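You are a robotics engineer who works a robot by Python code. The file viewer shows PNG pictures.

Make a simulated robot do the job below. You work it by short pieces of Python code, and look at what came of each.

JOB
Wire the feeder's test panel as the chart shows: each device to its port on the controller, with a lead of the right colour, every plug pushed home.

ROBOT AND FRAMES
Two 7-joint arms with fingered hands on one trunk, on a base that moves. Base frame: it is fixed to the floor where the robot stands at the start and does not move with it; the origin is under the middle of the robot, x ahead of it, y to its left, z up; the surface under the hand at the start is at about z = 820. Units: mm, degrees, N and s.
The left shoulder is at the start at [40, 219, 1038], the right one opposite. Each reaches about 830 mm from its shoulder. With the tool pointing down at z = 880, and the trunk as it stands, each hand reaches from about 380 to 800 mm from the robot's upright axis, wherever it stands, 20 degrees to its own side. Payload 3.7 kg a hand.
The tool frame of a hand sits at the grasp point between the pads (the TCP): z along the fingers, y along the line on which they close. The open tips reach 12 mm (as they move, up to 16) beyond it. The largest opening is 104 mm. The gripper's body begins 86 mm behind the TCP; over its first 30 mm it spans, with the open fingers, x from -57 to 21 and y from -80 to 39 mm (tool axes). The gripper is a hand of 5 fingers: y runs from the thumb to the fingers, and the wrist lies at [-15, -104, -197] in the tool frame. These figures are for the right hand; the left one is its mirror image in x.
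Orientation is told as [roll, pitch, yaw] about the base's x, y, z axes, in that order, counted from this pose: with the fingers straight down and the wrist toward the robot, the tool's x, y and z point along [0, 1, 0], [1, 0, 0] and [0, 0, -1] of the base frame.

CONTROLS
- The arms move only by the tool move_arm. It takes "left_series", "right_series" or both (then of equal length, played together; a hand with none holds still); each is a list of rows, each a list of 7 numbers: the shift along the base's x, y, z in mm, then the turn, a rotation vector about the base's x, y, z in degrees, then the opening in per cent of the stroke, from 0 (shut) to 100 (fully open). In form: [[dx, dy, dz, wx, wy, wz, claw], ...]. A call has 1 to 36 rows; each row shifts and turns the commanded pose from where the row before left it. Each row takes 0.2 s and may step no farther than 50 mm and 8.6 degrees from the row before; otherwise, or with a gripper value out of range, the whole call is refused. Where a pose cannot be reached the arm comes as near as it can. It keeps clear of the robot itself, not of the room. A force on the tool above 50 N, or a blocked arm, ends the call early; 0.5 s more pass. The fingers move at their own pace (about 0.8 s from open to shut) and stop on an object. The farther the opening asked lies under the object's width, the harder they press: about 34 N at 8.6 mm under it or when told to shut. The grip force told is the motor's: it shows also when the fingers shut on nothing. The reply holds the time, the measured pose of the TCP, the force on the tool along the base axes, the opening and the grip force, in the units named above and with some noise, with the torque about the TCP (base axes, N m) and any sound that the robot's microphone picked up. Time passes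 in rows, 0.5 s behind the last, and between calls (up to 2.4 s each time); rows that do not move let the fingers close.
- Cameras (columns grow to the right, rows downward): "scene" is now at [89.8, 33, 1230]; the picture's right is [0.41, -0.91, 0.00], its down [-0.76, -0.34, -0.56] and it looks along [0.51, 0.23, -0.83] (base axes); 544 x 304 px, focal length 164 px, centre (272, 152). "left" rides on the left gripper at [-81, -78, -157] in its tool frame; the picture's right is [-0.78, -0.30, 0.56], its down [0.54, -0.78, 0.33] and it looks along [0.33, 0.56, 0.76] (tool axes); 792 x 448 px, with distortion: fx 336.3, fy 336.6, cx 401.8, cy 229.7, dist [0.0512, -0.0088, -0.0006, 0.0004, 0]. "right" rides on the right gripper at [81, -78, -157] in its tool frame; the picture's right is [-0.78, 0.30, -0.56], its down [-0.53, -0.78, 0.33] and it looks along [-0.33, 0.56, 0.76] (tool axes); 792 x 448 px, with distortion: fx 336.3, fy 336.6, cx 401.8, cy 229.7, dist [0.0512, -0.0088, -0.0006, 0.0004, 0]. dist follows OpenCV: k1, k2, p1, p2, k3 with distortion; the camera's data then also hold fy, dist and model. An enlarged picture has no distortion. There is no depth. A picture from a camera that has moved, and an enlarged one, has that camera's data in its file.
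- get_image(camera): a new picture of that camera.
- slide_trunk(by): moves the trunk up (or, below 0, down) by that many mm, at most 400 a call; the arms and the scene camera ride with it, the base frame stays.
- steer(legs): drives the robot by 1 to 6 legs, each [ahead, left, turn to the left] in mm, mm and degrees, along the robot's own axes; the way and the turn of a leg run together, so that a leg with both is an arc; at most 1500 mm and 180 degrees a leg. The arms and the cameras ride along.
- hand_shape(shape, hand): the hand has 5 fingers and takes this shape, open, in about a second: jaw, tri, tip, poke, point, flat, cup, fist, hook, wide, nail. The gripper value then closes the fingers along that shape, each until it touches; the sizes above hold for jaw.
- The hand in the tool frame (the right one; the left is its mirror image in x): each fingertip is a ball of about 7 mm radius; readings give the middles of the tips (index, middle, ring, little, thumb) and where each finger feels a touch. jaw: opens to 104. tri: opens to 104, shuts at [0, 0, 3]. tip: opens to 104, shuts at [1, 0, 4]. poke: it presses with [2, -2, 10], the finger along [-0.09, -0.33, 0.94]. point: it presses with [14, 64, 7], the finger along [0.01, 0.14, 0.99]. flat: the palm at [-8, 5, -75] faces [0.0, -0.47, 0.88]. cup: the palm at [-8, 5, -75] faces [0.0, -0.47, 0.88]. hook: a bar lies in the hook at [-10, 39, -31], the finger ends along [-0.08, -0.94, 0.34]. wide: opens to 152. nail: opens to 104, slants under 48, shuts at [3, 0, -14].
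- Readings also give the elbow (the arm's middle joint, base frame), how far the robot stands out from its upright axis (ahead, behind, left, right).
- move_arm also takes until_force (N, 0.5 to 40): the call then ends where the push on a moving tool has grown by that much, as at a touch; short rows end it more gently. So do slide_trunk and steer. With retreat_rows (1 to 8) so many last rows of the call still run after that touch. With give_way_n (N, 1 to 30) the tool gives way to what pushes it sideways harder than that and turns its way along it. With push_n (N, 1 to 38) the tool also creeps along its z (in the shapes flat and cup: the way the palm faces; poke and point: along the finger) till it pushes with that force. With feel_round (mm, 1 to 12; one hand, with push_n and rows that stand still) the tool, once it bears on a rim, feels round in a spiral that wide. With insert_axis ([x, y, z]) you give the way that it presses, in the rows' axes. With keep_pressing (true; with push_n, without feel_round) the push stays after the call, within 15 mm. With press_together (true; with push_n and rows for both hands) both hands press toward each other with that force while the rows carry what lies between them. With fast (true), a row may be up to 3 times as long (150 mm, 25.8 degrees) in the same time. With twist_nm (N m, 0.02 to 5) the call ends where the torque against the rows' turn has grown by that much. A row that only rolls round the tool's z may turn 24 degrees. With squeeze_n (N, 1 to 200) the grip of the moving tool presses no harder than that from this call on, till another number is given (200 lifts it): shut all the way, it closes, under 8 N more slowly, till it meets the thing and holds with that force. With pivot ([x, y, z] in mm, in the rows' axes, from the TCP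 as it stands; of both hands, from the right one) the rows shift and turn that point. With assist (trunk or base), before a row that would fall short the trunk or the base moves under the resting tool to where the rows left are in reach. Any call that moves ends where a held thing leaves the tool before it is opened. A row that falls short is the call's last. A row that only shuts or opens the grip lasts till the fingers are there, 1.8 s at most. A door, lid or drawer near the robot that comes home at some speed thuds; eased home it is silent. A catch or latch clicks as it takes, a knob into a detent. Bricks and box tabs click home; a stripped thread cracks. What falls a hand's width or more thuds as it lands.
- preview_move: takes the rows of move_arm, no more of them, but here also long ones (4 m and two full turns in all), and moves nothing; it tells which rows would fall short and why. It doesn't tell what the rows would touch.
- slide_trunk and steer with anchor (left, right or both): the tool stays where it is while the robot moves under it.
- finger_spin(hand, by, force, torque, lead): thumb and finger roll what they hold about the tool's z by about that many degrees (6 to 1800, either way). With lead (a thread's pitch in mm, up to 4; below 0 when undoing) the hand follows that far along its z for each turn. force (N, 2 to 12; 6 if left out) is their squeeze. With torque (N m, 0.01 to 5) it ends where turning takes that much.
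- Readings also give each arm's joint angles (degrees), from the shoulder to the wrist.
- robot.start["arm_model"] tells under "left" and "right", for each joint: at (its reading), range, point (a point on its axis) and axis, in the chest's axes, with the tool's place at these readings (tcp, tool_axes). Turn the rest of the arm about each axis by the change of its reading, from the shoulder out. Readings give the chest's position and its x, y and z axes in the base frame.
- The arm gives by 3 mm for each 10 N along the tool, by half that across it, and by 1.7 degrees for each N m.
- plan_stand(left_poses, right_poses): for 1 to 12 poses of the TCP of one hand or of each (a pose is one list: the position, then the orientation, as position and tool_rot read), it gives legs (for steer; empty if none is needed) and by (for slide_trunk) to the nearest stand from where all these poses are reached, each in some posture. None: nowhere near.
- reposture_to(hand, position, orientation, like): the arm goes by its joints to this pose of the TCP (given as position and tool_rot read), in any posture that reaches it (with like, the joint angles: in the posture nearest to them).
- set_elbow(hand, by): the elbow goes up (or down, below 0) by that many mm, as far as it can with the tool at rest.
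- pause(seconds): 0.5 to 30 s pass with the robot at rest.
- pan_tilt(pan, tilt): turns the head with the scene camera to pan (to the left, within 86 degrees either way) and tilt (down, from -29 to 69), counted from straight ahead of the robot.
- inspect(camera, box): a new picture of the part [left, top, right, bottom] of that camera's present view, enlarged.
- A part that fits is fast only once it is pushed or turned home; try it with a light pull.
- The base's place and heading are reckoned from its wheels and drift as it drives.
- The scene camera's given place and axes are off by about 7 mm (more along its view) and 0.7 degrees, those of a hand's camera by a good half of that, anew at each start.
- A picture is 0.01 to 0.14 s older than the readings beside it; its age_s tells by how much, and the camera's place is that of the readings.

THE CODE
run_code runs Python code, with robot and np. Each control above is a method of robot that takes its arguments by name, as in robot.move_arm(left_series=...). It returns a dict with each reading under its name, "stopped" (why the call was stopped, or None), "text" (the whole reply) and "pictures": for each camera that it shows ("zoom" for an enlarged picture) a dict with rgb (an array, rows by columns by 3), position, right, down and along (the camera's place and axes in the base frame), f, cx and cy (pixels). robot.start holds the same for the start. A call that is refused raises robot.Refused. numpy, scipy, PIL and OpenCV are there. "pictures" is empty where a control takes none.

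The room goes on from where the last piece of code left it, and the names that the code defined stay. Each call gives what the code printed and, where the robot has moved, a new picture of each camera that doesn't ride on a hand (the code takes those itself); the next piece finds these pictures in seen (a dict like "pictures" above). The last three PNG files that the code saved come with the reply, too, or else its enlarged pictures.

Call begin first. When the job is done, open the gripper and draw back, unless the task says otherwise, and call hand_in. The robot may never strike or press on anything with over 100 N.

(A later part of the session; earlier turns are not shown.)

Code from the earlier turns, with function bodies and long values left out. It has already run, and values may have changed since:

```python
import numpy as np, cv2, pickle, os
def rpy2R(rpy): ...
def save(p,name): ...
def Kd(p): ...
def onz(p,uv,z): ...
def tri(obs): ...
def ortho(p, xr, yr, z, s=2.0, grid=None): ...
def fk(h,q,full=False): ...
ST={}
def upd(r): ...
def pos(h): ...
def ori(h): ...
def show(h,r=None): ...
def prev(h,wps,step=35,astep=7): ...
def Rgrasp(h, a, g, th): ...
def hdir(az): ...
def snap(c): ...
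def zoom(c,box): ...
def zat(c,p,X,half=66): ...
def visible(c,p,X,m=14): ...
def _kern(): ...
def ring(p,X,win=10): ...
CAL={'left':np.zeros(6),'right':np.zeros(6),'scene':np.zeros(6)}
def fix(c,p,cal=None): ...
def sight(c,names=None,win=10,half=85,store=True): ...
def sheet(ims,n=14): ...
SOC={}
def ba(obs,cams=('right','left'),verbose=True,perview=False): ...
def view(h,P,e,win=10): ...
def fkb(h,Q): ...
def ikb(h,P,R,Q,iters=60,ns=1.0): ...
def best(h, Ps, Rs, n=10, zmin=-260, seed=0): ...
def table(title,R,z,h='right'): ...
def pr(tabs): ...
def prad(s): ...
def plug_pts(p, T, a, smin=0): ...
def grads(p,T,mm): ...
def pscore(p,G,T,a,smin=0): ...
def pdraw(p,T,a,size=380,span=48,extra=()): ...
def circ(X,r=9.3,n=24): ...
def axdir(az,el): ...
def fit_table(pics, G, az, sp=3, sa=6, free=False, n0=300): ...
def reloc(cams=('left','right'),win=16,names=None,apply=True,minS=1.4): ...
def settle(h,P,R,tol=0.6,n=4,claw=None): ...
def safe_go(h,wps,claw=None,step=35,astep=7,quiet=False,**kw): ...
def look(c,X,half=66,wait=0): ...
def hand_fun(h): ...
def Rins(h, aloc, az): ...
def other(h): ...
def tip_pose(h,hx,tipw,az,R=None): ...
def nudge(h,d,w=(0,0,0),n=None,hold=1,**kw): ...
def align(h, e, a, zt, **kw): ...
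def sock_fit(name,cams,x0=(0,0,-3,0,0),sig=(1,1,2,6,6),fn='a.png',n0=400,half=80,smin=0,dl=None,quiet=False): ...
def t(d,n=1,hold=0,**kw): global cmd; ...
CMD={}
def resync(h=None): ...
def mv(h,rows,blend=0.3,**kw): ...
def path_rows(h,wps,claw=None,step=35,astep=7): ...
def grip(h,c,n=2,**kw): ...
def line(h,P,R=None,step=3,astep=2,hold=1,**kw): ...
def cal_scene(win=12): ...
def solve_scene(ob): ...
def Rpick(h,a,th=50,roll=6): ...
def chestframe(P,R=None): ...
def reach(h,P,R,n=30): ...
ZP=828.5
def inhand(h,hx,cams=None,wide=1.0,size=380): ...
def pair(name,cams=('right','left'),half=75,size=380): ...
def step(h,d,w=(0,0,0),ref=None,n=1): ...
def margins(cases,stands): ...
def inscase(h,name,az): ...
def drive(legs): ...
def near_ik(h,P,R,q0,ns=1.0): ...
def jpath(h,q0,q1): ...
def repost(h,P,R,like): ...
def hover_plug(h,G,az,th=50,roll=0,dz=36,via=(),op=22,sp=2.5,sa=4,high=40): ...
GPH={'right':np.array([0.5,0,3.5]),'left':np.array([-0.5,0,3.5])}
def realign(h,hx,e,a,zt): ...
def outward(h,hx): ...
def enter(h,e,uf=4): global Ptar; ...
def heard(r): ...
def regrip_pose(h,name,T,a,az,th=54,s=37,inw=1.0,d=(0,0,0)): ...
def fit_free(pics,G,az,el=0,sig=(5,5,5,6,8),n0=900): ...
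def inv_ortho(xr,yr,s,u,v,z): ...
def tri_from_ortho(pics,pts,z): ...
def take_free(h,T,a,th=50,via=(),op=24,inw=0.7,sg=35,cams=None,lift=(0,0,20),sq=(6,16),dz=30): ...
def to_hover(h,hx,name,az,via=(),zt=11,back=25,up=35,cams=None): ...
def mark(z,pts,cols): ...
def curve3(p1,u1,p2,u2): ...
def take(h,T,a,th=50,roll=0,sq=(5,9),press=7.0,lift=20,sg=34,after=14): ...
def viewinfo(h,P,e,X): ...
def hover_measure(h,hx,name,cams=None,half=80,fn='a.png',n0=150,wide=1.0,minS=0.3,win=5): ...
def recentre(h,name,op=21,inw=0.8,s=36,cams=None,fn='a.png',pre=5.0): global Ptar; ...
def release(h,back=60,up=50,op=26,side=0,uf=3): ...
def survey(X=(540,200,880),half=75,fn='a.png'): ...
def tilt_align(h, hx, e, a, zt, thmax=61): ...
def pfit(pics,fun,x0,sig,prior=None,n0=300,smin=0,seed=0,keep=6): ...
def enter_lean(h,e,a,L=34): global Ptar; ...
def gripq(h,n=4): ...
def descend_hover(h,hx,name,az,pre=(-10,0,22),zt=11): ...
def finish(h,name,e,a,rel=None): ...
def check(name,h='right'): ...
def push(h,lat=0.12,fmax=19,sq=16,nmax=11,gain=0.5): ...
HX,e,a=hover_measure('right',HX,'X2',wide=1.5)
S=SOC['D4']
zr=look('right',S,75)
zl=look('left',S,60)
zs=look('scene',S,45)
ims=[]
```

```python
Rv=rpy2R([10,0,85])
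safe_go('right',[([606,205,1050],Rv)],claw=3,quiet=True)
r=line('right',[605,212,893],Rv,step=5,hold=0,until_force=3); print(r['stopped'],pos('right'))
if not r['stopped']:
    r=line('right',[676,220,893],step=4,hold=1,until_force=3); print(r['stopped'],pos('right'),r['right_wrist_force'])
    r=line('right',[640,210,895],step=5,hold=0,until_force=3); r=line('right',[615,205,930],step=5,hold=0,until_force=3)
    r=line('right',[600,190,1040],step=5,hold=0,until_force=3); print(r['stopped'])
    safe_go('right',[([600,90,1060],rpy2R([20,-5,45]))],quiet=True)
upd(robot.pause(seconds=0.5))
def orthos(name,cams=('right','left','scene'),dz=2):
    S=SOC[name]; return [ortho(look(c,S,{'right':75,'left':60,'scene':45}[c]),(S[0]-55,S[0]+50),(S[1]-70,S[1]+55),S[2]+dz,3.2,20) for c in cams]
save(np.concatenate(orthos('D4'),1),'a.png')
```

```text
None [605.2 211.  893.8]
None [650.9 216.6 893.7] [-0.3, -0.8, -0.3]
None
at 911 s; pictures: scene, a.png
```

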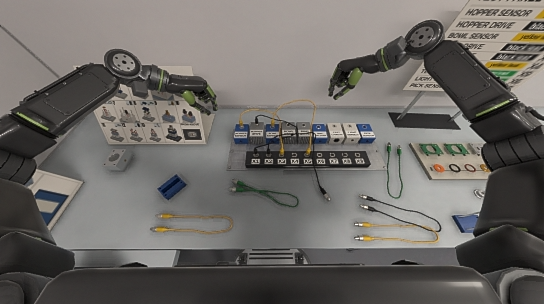

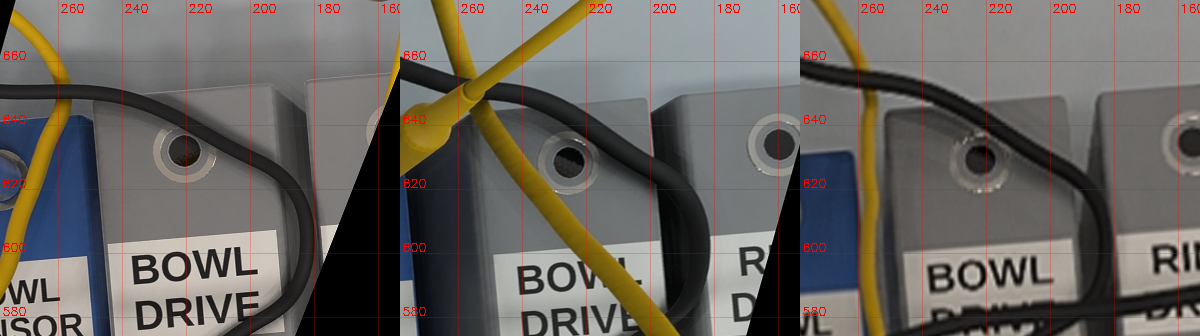

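```python
for e3 in ([0,-10,70],[-15,-10,85],[-25,0,85]):
    Rv=rpy2R(e3); print(e3,Rv[:,2],prev('right',[([606,205,1050],Rv),([605,212,893],Rv),([685,220,893],Rv)])['text'].split('\n')[0][:120])
Rv=rpy2R([-15,-10,85])
safe_go('right',[([606,205,1050],Rv)],claw=3,quiet=True)
r=line('right',[606,212,893],Rv,step=5,hold=0,until_force=3); print(r['stopped'],pos('right'))
if not r['stopped']:
    r=line('right',[678,222,893],step=4,hold=1,until_force=3); print(r['stopped'],pos('right'),r['right_wrist_force'])
    r=line('right',[630,212,895],step=5,hold=0,until_force=3); r=line('right',[612,205,930],step=5,hold=0,until_force=3)
    r=line('right',[600,190,1040],step=5,hold=0,until_force=3); print(r['stopped'])
    safe_go('right',[([600,90,1060],rpy2R([20,-5,45]))],quiet=True)
upd(robot.pause(seconds=0.5))
save(np.concatenate(orthos('D4'),1),'a.png')
```

```text
[0, -10, 70] [ 0.06  0.16 -0.98] every row is in reach
[-15, -10, 85] [ 0.27  0.14 -0.95] every row is in reach
[-25, 0, 85] [ 0.42 -0.04 -0.91] every row is in reach
None [605.8 210.7 892.3]
None [678.  221.9 893.3] [-0.3, 0.3, -0.3]
None
at 937 s; pictures: scene, a.png
```

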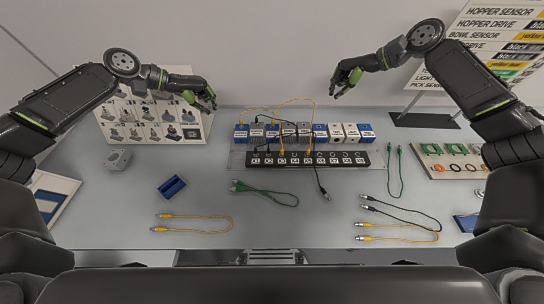

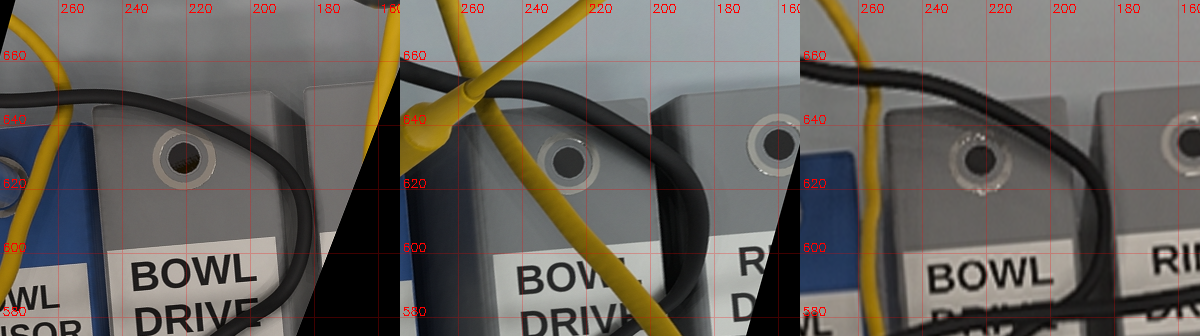

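```python
def find_plug(px,az,cams=('scene','left','right'),el=0,sig=(4,4,2.5,8,5),z=830,ref=None):
    ps=fix('scene',snap('scene')); G0=onz(ps,[px],z)[0] if ref is None else np.array(ref,float); pics=[]
    for c in cams:
        p=fix(c,snap(c))
        if visible(c,p,G0,30): pics.append(look(c,G0,45 if c=='scene' else 70))
    T,a,x=fit_free(pics,G0,az,el,sig=sig,n0=600); return T,a,x,[pdraw(zz,T,a,260) for zz in pics]
safe_go('right',[([480,20,1060],rpy2R([10,0,70]))],quiet=True,claw=22); upd(robot.pause(seconds=0.5))
T,a,x,ims=find_plug((324,191),208)
save(np.concatenate(ims,1),'a.png')
Rp=Rpick('right',a,50,0); Pg=T-34*a-Rp@GPH['right']
print(prev('right',[(Pg+[0,0,100],Rp),(Pg,Rp)])['text'].split('\n')[0])
```

```text
plug [361.87  83.35 825.88 210.79  -0.07] score 169 tip [332.66  65.94 825.84]
every row is in reach
at 940 s; pictures: scene, a.png
```

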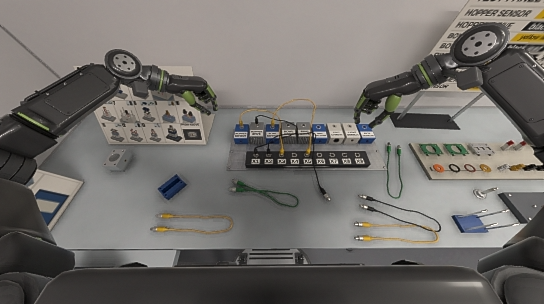

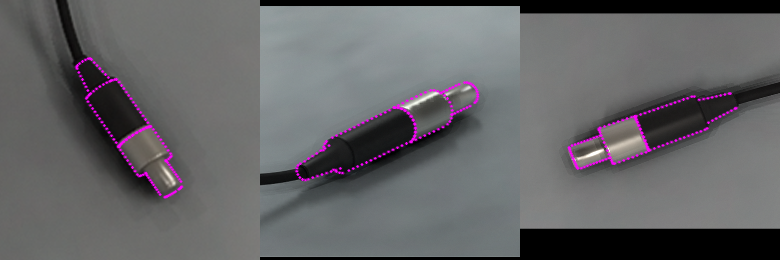

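```python
T,a,im=hover_plug('right',x[:2],x[3],sp=3,high=70)
ok=take('right',T,a,after=20)
q_=gripq('right',3)
HX,ims=inhand('right',[0,0.3,5,50,0],cams=['right'],size=300)
if ok and q_>12.3:
    Tl,al=hand_fun('right')[1](HX); Ri=Rins('right',al,42)
    P,R=tip_pose('right',HX,SOC['D4']+[0,0,11],42)
    safe_go('right',[([385,95,950],None),([440,170,1100],Ri),([540,330,1160],Ri),(P+[-20,10,125],Ri)],step=20,astep=5)
    HX,ims=inhand('right',HX,cams=['right','left'],wide=1.8,size=300)
pl=fix('left',snap('left')); save(np.concatenate([pl['rgb'],np.concatenate([np.concatenate(ims,1),np.zeros((148,300*len(ims),3),np.uint8)],0)],1),'a.png')
```

```text
plug [360.96  85.24 211.99] score 58 q [60.2, 40.7, -76.1, 81.8, 115.8, -104.2, -59.8] elbow [325.4, -142.5, 1067.5]
touch at [364.9  86.7 832.7] rel [ 0.86 -0.46  1.84] True rot err [ 0.   -0.    0.11]
pressed [1.36 0.34 1.04] F 7.9 [[-5.1, 18.5, 10.9], None, None, None, [-5.6, -20.9, 12.4]]
closed 5 7.4 4.6 [[0.2, 8.9, 6.5], None, None, None, [0.4, -9.2, 5.5]] [0.15, 0.57, 7.21]
closed 9 6.8 8.8 [[2.1, 7.8, 5.9], None, None, None, [0.4, -7.5, 5.1]] [1.13, 0.62, 6.32]
lifted 6.3 4.2 [1.4, 11.9, 5.0] [0.1, -12.2, 3.1] 
firm 5.5 9.1 [[0.2, 6.8, 4.8], None, None, None, [0.0, -6.6, 2.3]]
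  contacts [0.  7.1 5.6] [ 0.13 -6.67  2.7 ] span 14.1 gf 8.8
in hand [ 1.47  0.1   8.07 48.77 -2.6 ] score 55 outward 2.6 held at 37.2 w 5.5 gf 9.0
right t 967.5 P [605.0, 231.8, 1051.9] rpy [-49.1, -2.8, 129.6] F [-0.5, 0.2, 0.2] T [-0.01, -0.01, 0.0] w 5.1 gf 9.4 q [66.2, 35.6, -51.0, 84.5, 107.6, -65.3, -104.6] 
   > right_touch: [[0.8, 8.8, 4.7], -, -, -, [-0.1, -5.7, 4.6]]
   > right joints allow a turn about the tool's z of: [60.0, -200.0]
   elbow [351.7, -117.8, 1092.4]
in hand [ 0.29 -0.32  7.57 50.6  -9.78] score 92 outward 2.8 held at 36.2 w 5.1 gf 8.9
at 968 s; pictures: scene, a.png
```

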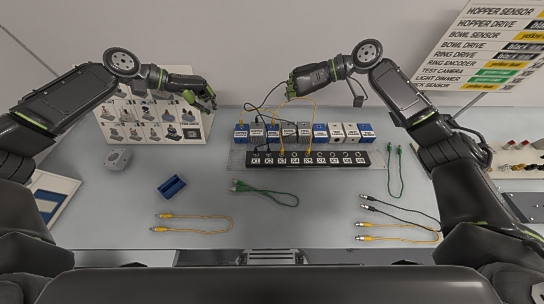

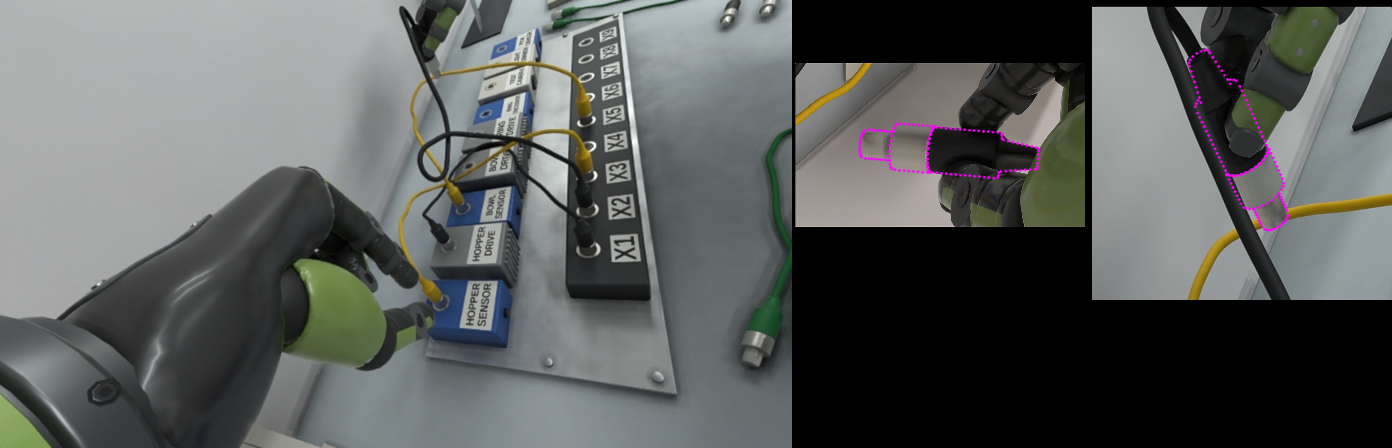

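```python
hx=HX.copy(); hx[4]=-7
HX,e,a=descend_hover('right',hx,'D4',42,pre=(-16,0,14))
```

```text
F [-0.3, -1.1, -0.6]
  ring right 2.02 [2.39 0.42]  ring left 3.04 [-0.04 -0.15]
  hx [-0.82  0.39  8.34 50.63 -9.71] score 131 tip-socket [-0.48  0.18 11.98] axis [ 0.03 -0.04 -1.  ]
  outward 4.1 held at 35.7 w 5.1 gf 8.8 q [52.1, 33.2, -49.2, 75.3, 109.4, -58.1, -121.4]
at 975 s; pictures: scene, a.png
```

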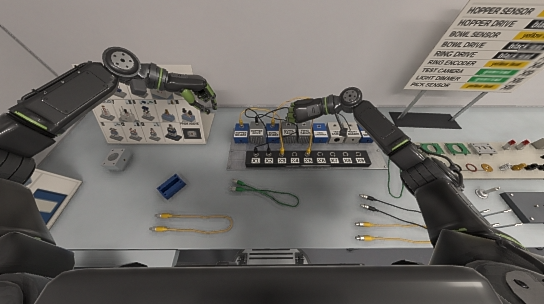

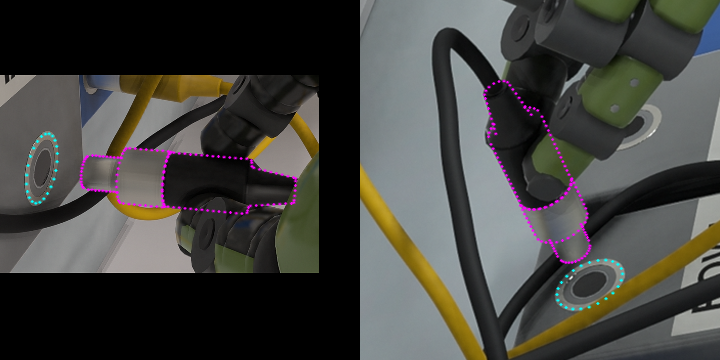

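```python
ok=finish('right','D4',e,a,rel=dict(back=55,up=55))
check('D4')
```

```text
above [ 0.12 -0.12  2.28] 4.1
  entered [ 1.12 -0.32 -3.92] stopped True [0.4, -0.4, 1.6] 3.9 4.6
  pre-push 5.0 N at -5.6
  tip-socket [-0.8   0.47 -4.86] lean x,y [0.23 2.01] score 102
  regrip shift f 4.3 y 1.9 z 0.5
  closed 7.2 16.0 [[-0.3, 6.1, 4.0], None, None, None, [0.5, -7.8, 3.2]] [0.05, -0.01, 0.26]
  push -5.4:4.8(0.5,0.6) -4.7:6.7(0.0,0.2) -6.7:7.8(0.4,0.5) -8.0:10.7(-0.0,0.8) -10.7:9.7(0.4,0.5) ['heard: snap'] | w 7.2 
  seat force [-0.28, -0.97, 10.62] unloaded [-0.46, -0.3, 2.94] 
  clear [-0.5, -0.2, 1.3]
at 1003 s; pictures: scene, a.png, b.png
```

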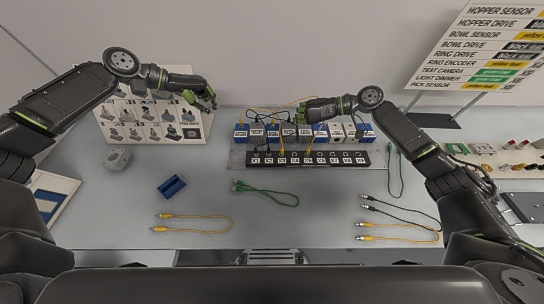

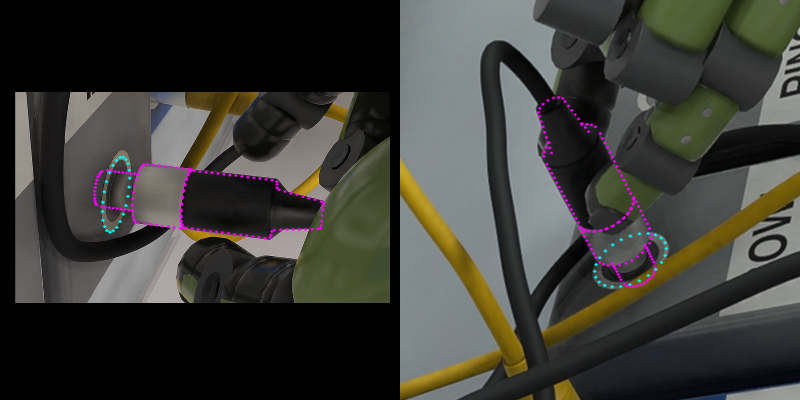

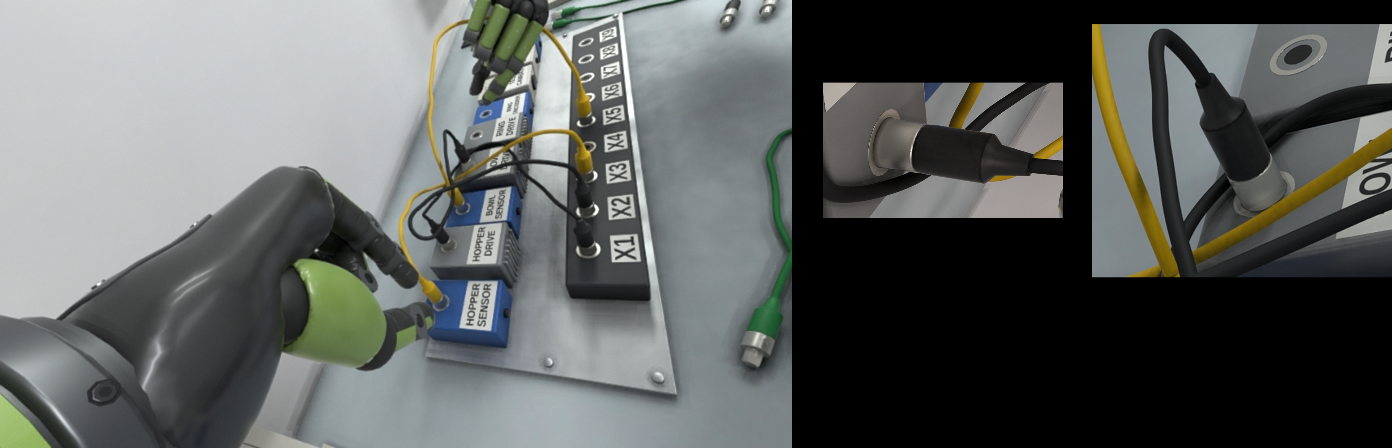

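```python
r=line('right',CMD['right'][0]+[-15,0,110],step=5,hold=0,until_force=3); print(r['stopped'],r['right_wrist_force'])
if not r['stopped']:
    safe_go('right',[([540,40,1100],None),([560,-20,1100],rpy2R([25,-10,30]))],quiet=True); print(ST['right_joint angles'])
    drive([[-100,0,0]])
    safe_go('left',[([450,330,1060],rpy2R([-15,-15,-55]))],quiet=True)
    IM=reloc(win=7)
    ob,_=cal_scene(win=8); solve_scene(ob)
    zs=look('scene',[330,-130,830],55); z2=look('scene',[560,120,890],60)
    save(ortho(zs,(190,440),(-330,60),ZP,2.2,50),'a.png'); save(cv2.resize(z2['rgb'],None,fx=1.4,fy=1.4,interpolation=cv2.INTER_CUBIC),'b.png')
pickle.dump((CAL,SOC),open('cal2.pkl','wb'))
```

```text
None [-0.1, -0.4, 0.6]
[65.6, 71.0, -46.2, 91.7, 111.2, -66.1, -3.2]
drive None [-68.7, 238.0, 4.8] []
left [ 0.39 -0.61  0.  ] 13
right [ 2.28 -0.55  0.  ] 14
reloc [ 0.6  -0.53 -0.02] n 15 res 1.0333357692472886
scene cal [ 2.21 -7.59 -8.4  -0.6   0.36  0.41] 17 0.11500572153700685
at 1017 s; pictures: scene, a.png, b.png
```

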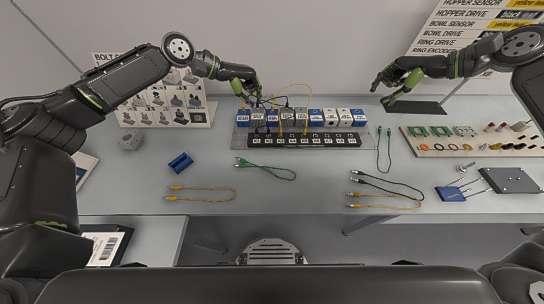

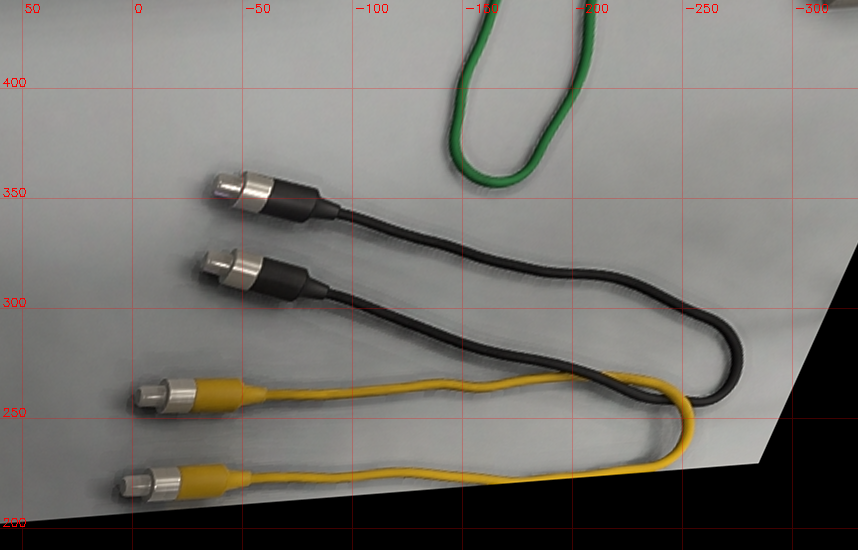

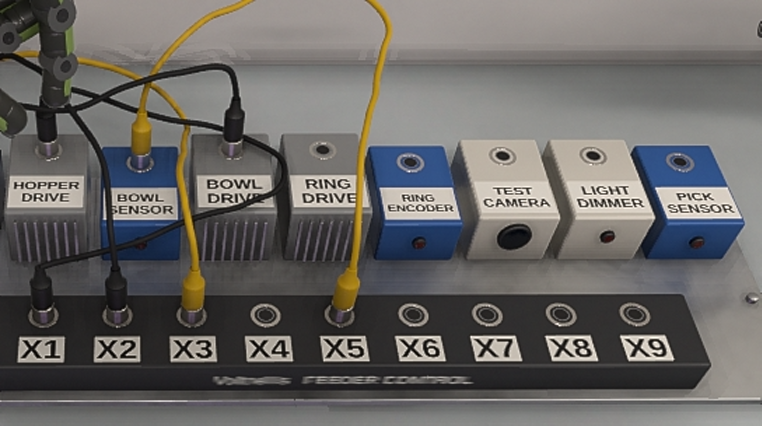

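```python
Rp=Rpick('right',hdir(92),50,0)
print(prev('right',[([400,-40,1020],Rp),([245,-36,900],Rp),([260,-36,831],Rp),([300,-70,1000],Rp),([350,-80,1330],Rp),([340,180,1330],Rp)])['text'].split('\n')[0])
T,a,im=hover_plug('right',[260,-33],92,sp=3.5,via=[([400,-40,1020],Rp)])
ok=take('right',T,a,after=20)
q_=gripq('right',3)
HX,ims=inhand('right',[0,0.3,5,50,0],cams=['right'],size=380); print(ST['right_elbow'])
save(np.concatenate([im]+ims,1),'a.png')
```

```text
every row is in reach
plug [262.44 -38.17  90.54] score 66 q [77.5, 106.1, -122.7, 126.9, 142.1, -6.9, -30.9] elbow [-56.5, -289.8, 1194.2]
touch at [262.5 -41.7 832.4] rel [0.02 0.1  1.54] True rot err [ 0.1  -0.1   0.06]
pressed [-0.48  2.6   0.84] F 7.0 [[-4.7, 20.2, 11.8], None, None, None, [-3.4, -22.5, 12.4]]
closed 5 6.6 5.4 [[-2.1, 10.7, 8.3], None, None, None, [0.7, -8.5, 5.7]] [0.4, -0.29, 7.84]
closed 9 5.4 9.0 [[-0.3, 8.7, 7.4], None, None, None, [0.2, -8.0, 4.3]] [1.35, 0.91, 6.88]
lifted 6.5 3.8 [1.2, 11.4, 3.9] [1.1, -14.4, 3.7] 
firm 6.3 9.2 [[1.3, 6.9, 4.1], None, None, None, [1.0, -6.2, 3.6]]
  contacts [1.1  7.43 4.27] [ 0.87 -6.9   4.03] span 14.3 gf 8.8
in hand [-0.02  0.69  4.45 49.86 -1.77] score 55 outward 1.9 held at 33.5 w 6.1 gf 9.0
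[-40.2, -291.1, 1180.6]
at 1036 s; pictures: scene, a.png
```

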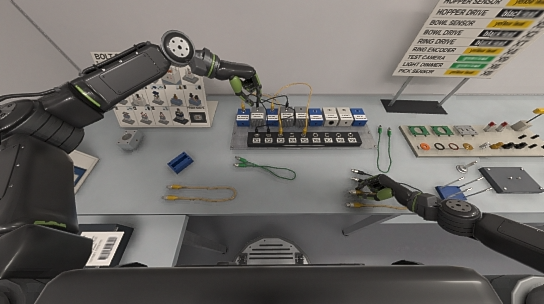

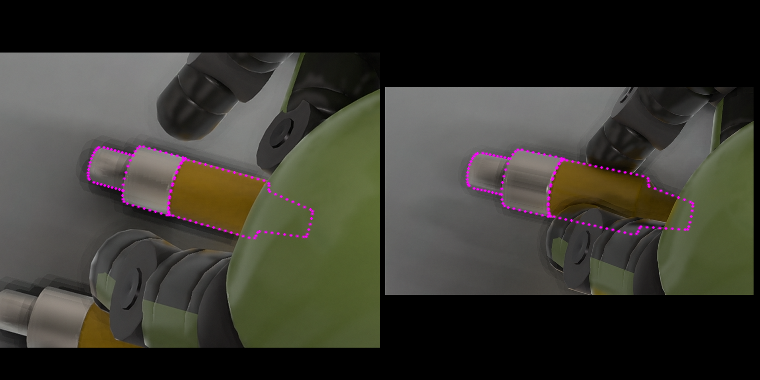

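```python
safe_go('right',[([290,-90,950],None),([330,-130,1120],None)],step=20,quiet=True)
a1=look('scene',[320,-130,850],70)
safe_go('right',[([340,-120,1260],None)],step=14,quiet=True)
a2=look('scene',[320,-130,850],70); print(ST['right_grip_width'],ST['right_gripper_force'],ST['right_joint angles'])
save(np.concatenate([a1['rgb'],a2['rgb']],1),'a.png')
```

```text
6.0 8.9 [56.0, 94.6, -15.8, 98.4, 121.5, -80.7, 33.5]
at 1044 s; pictures: scene, a.png
```

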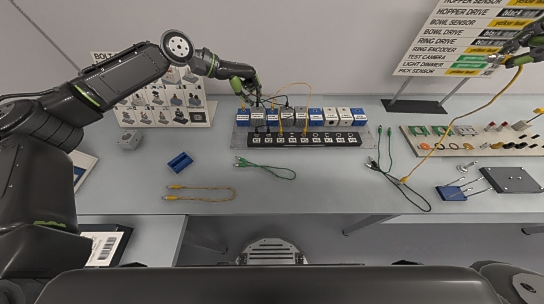

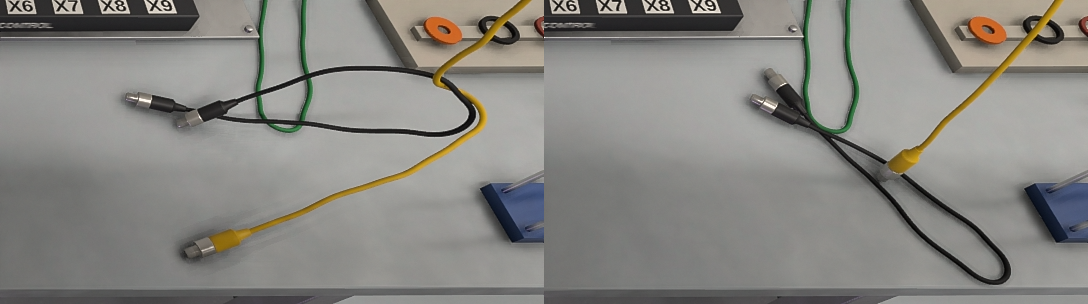

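```python
safe_go('right',[([340,-115,1345],None)],step=12,quiet=True)
safe_go('left',[([440,430,1040],rpy2R([-15,-5,-55]))],quiet=True)
safe_go('right',[([310,170,1345],None)],step=13,quiet=True)
upd(robot.pause(seconds=2.5)); print(ST['right_grip_width'],ST['right_gripper_force'],ST['right_joint angles'])
pl=fix('left',snap('left')); ps=fix('scene',snap('scene'))
save(np.concatenate([pl['rgb'],cv2.resize(ps['rgb'],(802,448))],1),'a.png')
```

```text
6.0 8.9 [106.7, 43.6, -40.7, 114.0, 94.1, -98.6, 93.6]
at 1059 s; pictures: scene, a.png
```

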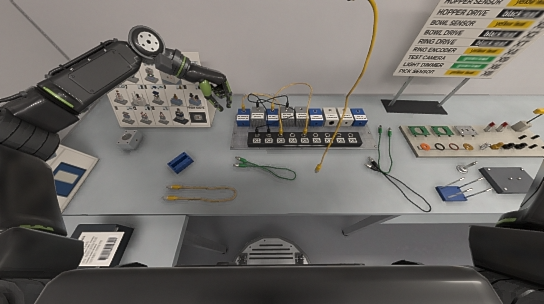

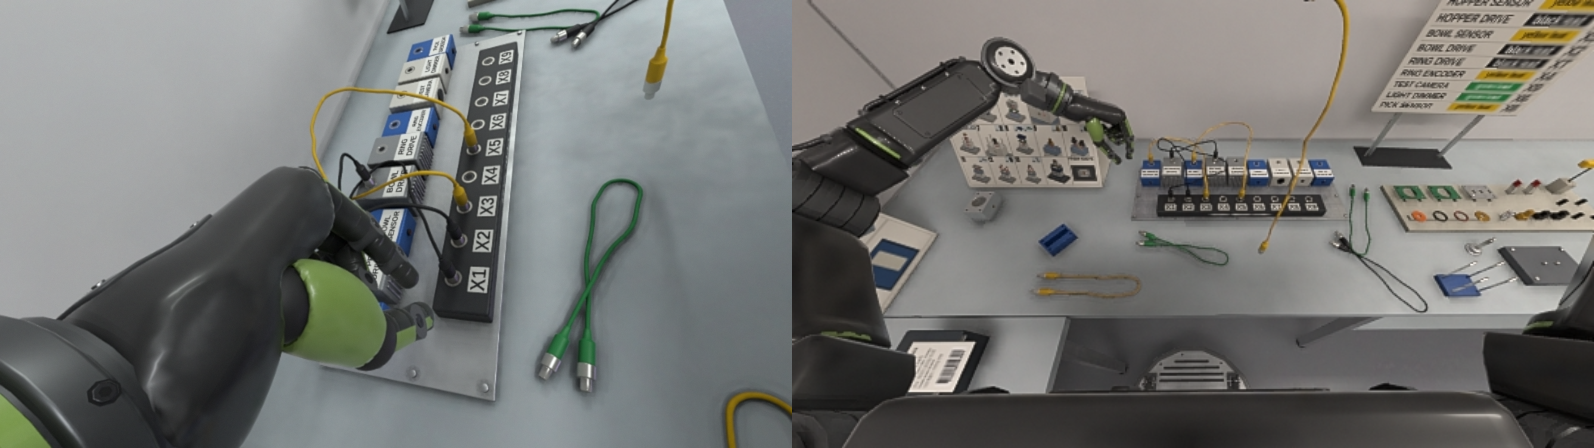

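```python
Xh,e_=tri([(pl,(649,97)),(ps,(317,172))]); print(Xh,e_)
off=pos('right')-Xh; P1=np.array([295,110,822])+off; print(P1)
Tl,al=hand_fun('right')[1](HX); Ri=Rins('right',al,8)
P,R=tip_pose('right',HX,SOC['X4']+[0,0,11],8)
W=[(P1+[0,0,25],None),(P1+[0,0,-3],None),(P1+[5,-50,-35],None),(P1+[40,-130,-150],None),([420,100,1030],Ri),(P+[-45,0,45],Ri),(P,Ri)]
print(prev('right',W)['text'].split('\n')[0])
safe_go('right',W[:2],step=10,quiet=True)
safe_go('right',W[2:4],step=16,quiet=True)
safe_go('right',W[4:6],step=20,astep=5)
HX,ims=inhand('right',HX+[0,0,1,10,0],cams=['right','left'],wide=2.0,size=300)
pl=fix('left',snap('left')); save(np.concatenate([pl['rgb'],np.concatenate([np.concatenate(ims,1),np.zeros((148,600,3),np.uint8)],0)],1),'a.png')
```

```text
[304.87 111.28 888.07] [1.04 1.04]
[ 299.83  170.32 1278.53]
every row is in reach
right t 1074.1 P [444.4, 193.4, 948.6] rpy [-50.0, -1.7, 96.4] F [0.3, -0.3, -0.1] T [0.03, 0.01, 0.01] w 5.4 gf 9.1 q [47.0, 48.5, -59.1, 119.6, 45.2, -41.7, -39.8] 
   > right_touch: [[1.2, 7.0, 4.1], -, -, -, [2.1, -7.5, 3.6]]
   > right joints allow a turn about the tool's z of: [90.0, -230.0]
   elbow [179.9, -188.5, 1042.0]
in hand [ 0.18  1.42  5.14 62.1  -0.14] score 92 outward 2.1 held at 33.8 w 5.4 gf 8.7
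at 1075 s; pictures: scene, a.png
```

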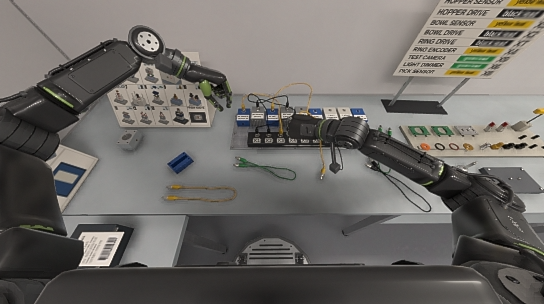

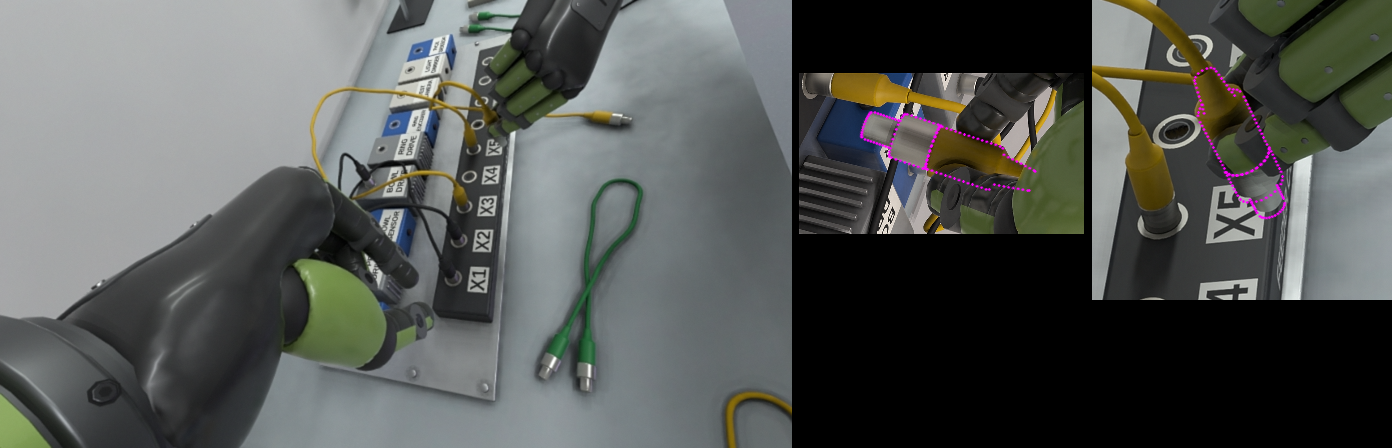

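```python
def front_hover(h,HX,name,az=6,thmax=60):
    hx=HX.copy(); hx[3]=min(hx[3],thmax)
    Rr=Rins(h,hand_fun(h)[1](hx)[1],az)
    P,R=tip_pose(h,HX,SOC[name]+[0,0,11],az,R=Rr)
    r=line(h,P+[-20,0,10],R,step=6,hold=0,until_force=4)
    if not r['stopped']: r=line(h,P,R,step=4,hold=1,until_force=4)
    if r['stopped']: show(h,r); raise RuntimeError('touch')
    hx,e,a=hover_measure(h,HX,name,wide=1.5); print('  outward %.1f held at %.1f'%outward(h,hx)); return hx,e,a
HX,e,a=front_hover('right',HX,'X4')
```

```text
ring right 3.58 [-1.37 -2.36]  ring left 5.41 [ 1.65 -0.8 ]
  hx [ 0.4  -3.17  3.22 61.75  1.18] score 85 tip-socket [-0.2  -0.02 12.42] axis [-0.03  0.02 -1.  ]
  outward 0.3 held at 33.1
at 1079 s; pictures: scene, a.png
```

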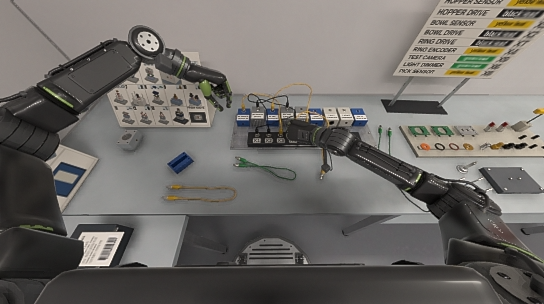

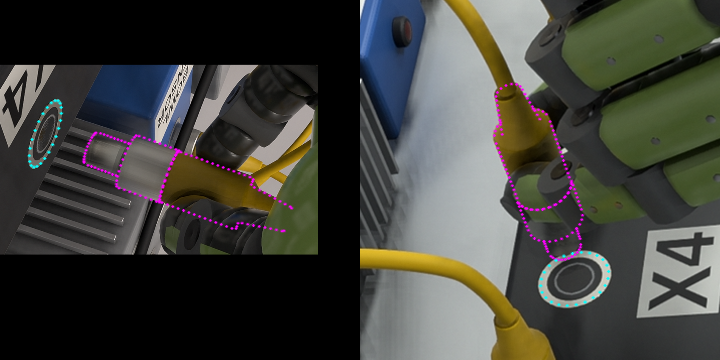

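```python
ok=finish('right','X4',e,a,rel=dict(back=70,up=45,op=23))
check('X4')
```

```text
above [-2.    0.48  4.12] 5.4
  entered [-0.3   0.68 -4.58] stopped True [-0.5, -0.2, 1.7] 7.2 4.2
  pre-push 4.8 N at -5.9
  tip-socket [ 0.57  0.33 -5.27] lean x,y [ 0.63 -0.69] score 72
  regrip shift f 1.8 y -1.4 z 2.5
  closed 7.7 15.8 [[0.8, 7.4, 4.2], None, None, None, [-0.7, -6.6, 2.1]] [0.36, 0.6, 0.28]
  push -6.0:2.4(-0.4,-0.2) -5.4:4.5(-0.0,-0.1) -6.3:7.5(0.1,-0.5) -7.4:8.8(0.5,-0.6) -9.0:11.1(0.1,-0.4) -11.7:10.2(0.2,0.1) ['heard: snap'] | w 7.7 
  seat force [-0.68, 0.07, 11.22] unloaded [-0.24, -0.22, 2.19] 
  clear [-0.5, -0.5, 0.1]
at 1107 s; pictures: scene, a.png, b.png
```

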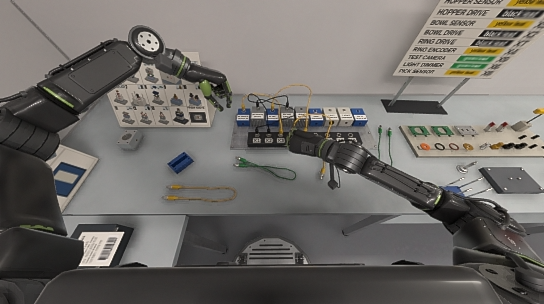

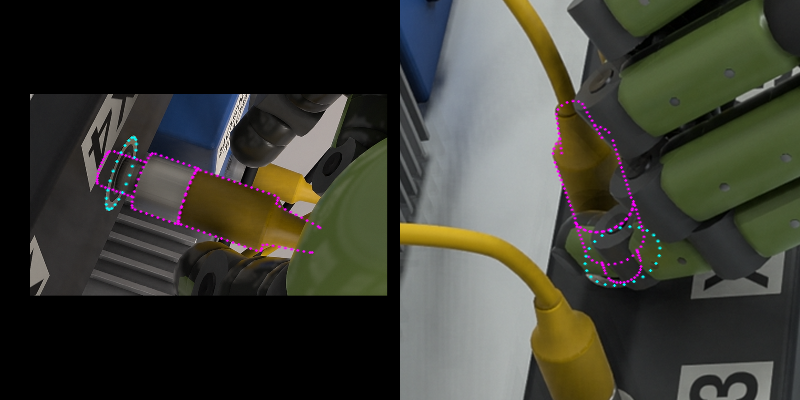

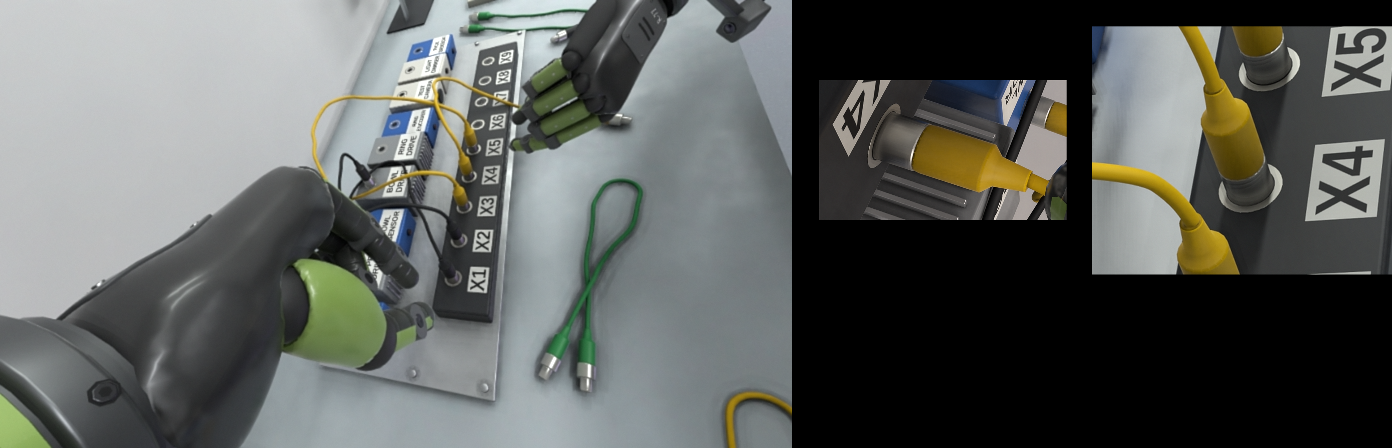

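```python
safe_go('right',[(pos('right')+[-10,-10,70],None),([430,-150,1070],rpy2R([25,-10,35]))],quiet=True); print(ST['right_joint angles'])
upd(robot.pause(seconds=0.5))
zs=look('scene',[340,-170,830],50); z2=look('scene',[500,80,880],62)
save(ortho(zs,(190,470),(-340,-20),ZP,2.0,50),'a.png'); save(np.concatenate([cv2.resize(z2['rgb'],(802,448),interpolation=cv2.INTER_CUBIC),snap('right')['rgb']],1),'b.png')
```

```text
[51.9, 77.6, -35.0, 75.9, 123.5, -78.0, -29.2]
at 1111 s; pictures: scene, a.png, b.png
```

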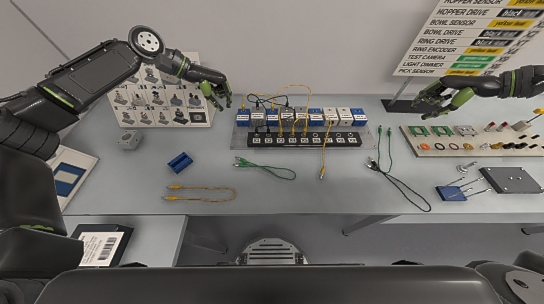

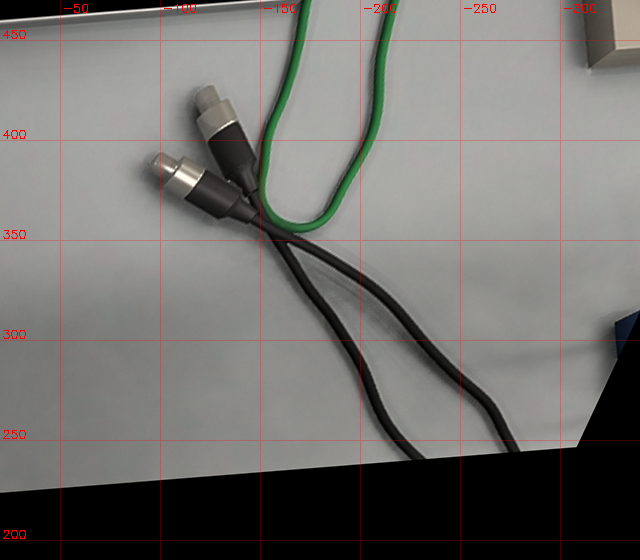

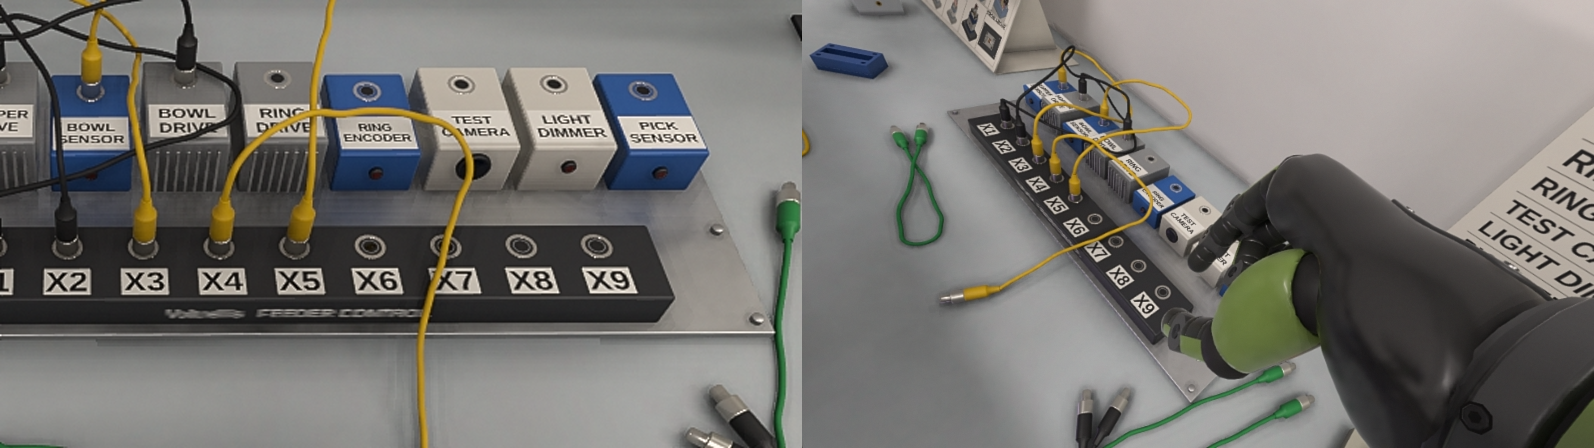

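```python
Rv=rpy2R([0,0,40])
safe_go('right',[([411,-103,920],Rv),([411,-103,860],Rv)],claw=3,quiet=True)
r=line('right',[411,-103,834],step=3,hold=0,until_force=2); print(r['stopped'],pos('right'))
r=line('right',[372,-96,834],step=4,hold=0,until_force=3); r=line('right',[345,-100,834],step=4,hold=1,until_force=3); print(r['stopped'],pos('right'))
line('right',[352,-97,840],step=4,hold=0); safe_go('right',[([355,-97,900],None),([420,-170,1020],rpy2R([25,-5,25]))],quiet=True)
zs=look('scene',[340,-170,830],50,0.5)
save(ortho(zs,(190,470),(-340,-20),ZP,2.0,50),'a.png')
```

```text
None [ 411.4 -102.4  835. ]
None [344.8 -99.8 833.6]
at 1124 s; pictures: scene, a.png
```

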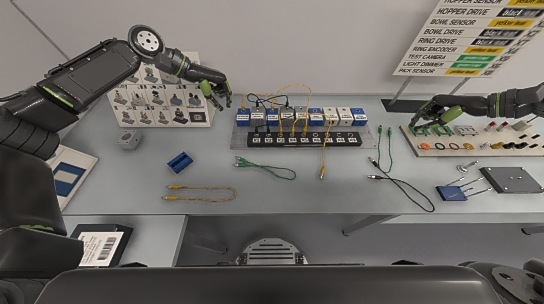

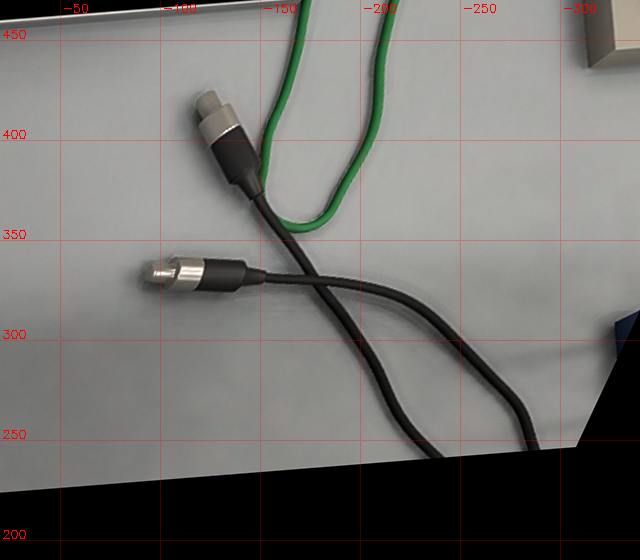

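```python
T,a,im=hover_plug('right',[333,-128],87,sp=3.5)
ok=take('right',T,a,after=20)
q_=gripq('right',3)
HX,ims=inhand('right',[0,0.3,5,50,0],cams=['right'],size=380); print(ST['right_elbow'])
save(np.concatenate([im]+ims,1),'b.png')
if ok and q_>12.3:
    safe_go('right',[([335,-150,950],None),([340,-150,1200],None)],step=24,quiet=True)
    safe_go('right',[([345,-120,1345],None),([345,10,1345],None)],step=13,quiet=True)
    upd(robot.pause(seconds=2.5)); print(ST['right_grip_width'],ST['right_gripper_force'],ST['right_joint angles'])
    pl=fix('left',snap('left')); ps=fix('scene',snap('scene'))
    save(np.concatenate([pl['rgb'],cv2.resize(ps['rgb'],(802,448))],1),'a.png')
```

```text
plug [ 334.5  -129.9    87.92] score 55 q [75.9, 100.3, -115.2, 106.0, 165.0, -18.9, -45.1] elbow [-21.6, -294.9, 1193.2]
touch at [ 334.3 -133.2  836.8] rel [-0.07  0.33  5.94] False rot err [0.   0.1  0.08]
Traceback (most recent call last):
  File "code141", line 3, in <module>
    ok=take('right',T,a,after=20)
  File "code86", line 8, in take
    if pos(h)[2]-Pg[2]>4: raise RuntimeError('touched too early')
                          ^^^^^^^^^^^^^^^^^^^^^^^^^^^^^^^^^^^^^^^
RuntimeError: touched too early
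at 1129 s; pictures: scene, 1937_zoom.png
```

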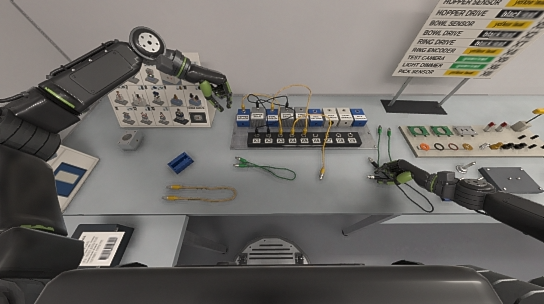

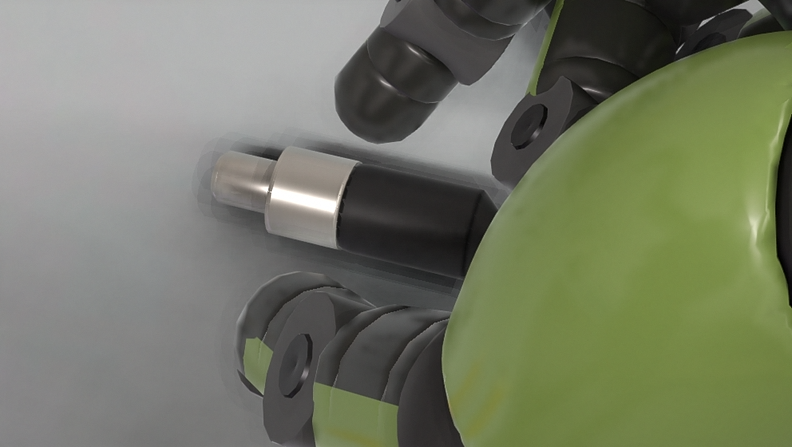

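```python
print([l for l in ST['text'].split('\n') if 'reach' in l]); resync('right')
Rp=ori('right')
safe_go('right',[([345,-115,930],None),([400,-20,1080],None)],quiet=True); print(ST['right_joint angles'])
qa=near_ik('right',[334,-133,831],Rp,[45,70,-70,110,60,-25,50]); qb=near_ik('right',[400,-20,1080],Rp,[60,65,-55,110,70,-50,50])
jpath('right',np.array(ST['right_joint angles']),qb)
```

```text
['right hand out of reach, approached as far as the arm can: row 3 (row 3: joint 3, 5 at its end (1 is at the shoulder); short by 4.0 mm and 0.0 degrees)']
[89.1, 90.8, -82.8, 118.1, 99.8, -43.7, 45.7]
err 0.134 margin 0 q [ 109.   96. -147.   99.  164.  -20.  -50.] elbow [   5. -295. 1167.] wrist [ 235. -267.  987.]
err 0.000 margin 26 q [ 54.  91. -48. 118. 100. -43.  45.] elbow [  34. -294. 1195.] wrist [ 291. -155. 1222.]
[ 400.  -20. 1079.] [ 291. -154. 1221.] [  34. -294. 1192.]
[ 400.  -20. 1079.] [ 291. -155. 1221.] [  34. -294. 1192.]
[ 400.  -20. 1080.] [ 291. -155. 1221.] [  34. -294. 1192.]
[ 400.  -20. 1080.] [ 291. -155. 1221.] [  34. -294. 1193.]
[ 400.  -20. 1080.] [ 291. -155. 1221.] [  34. -294. 1193.]
[ 400.  -20. 1080.] [ 291. -155. 1221.] [  34. -294. 1194.]
[ 400.  -20. 1080.] [ 291. -155. 1221.] [  34. -294. 1194.]
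[ 400.  -20. 1080.] [ 291. -155. 1222.] [  34. -294. 1194.]
[ 400.  -20. 1080.] [ 291. -155. 1222.] [  34. -294. 1195.]
at 1132 s; pictures: scene
```

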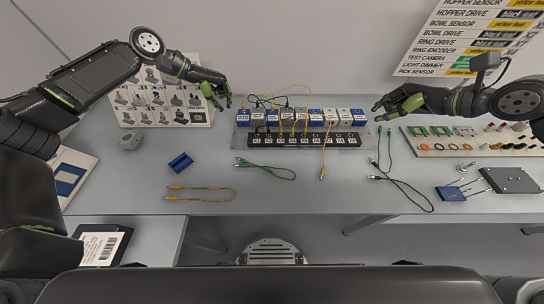

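```python
upd(robot.pan_tilt(pan=-15,tilt=69)); ps2=fix('scene',snap('scene')); upd(robot.pan_tilt(pan=0,tilt=55)); ps=fix('scene',snap('scene'))
print('right leg foot',onz(ps,[(345,233)],0),'left leg foot',onz(ps,[(226,248)],0),'base front',onz(ps,[(270,238),(243,255),(298,255)],250),ST['stands out'])
z=zoom('scene',[180,190,420,304]); save(z,'a.png')
```

```text
right leg foot [[ 273.14 -301.95    0.  ]] left leg foot [[104.97 587.65   0.  ]] base front [[165.65 265.76 250.  ]
 [ 64.16 417.42 250.  ]
 [ 88.92  93.3  250.  ]] [603.0, 324.0, 507.0, 601.0]
at 1134 s; pictures: scene, a.png
```

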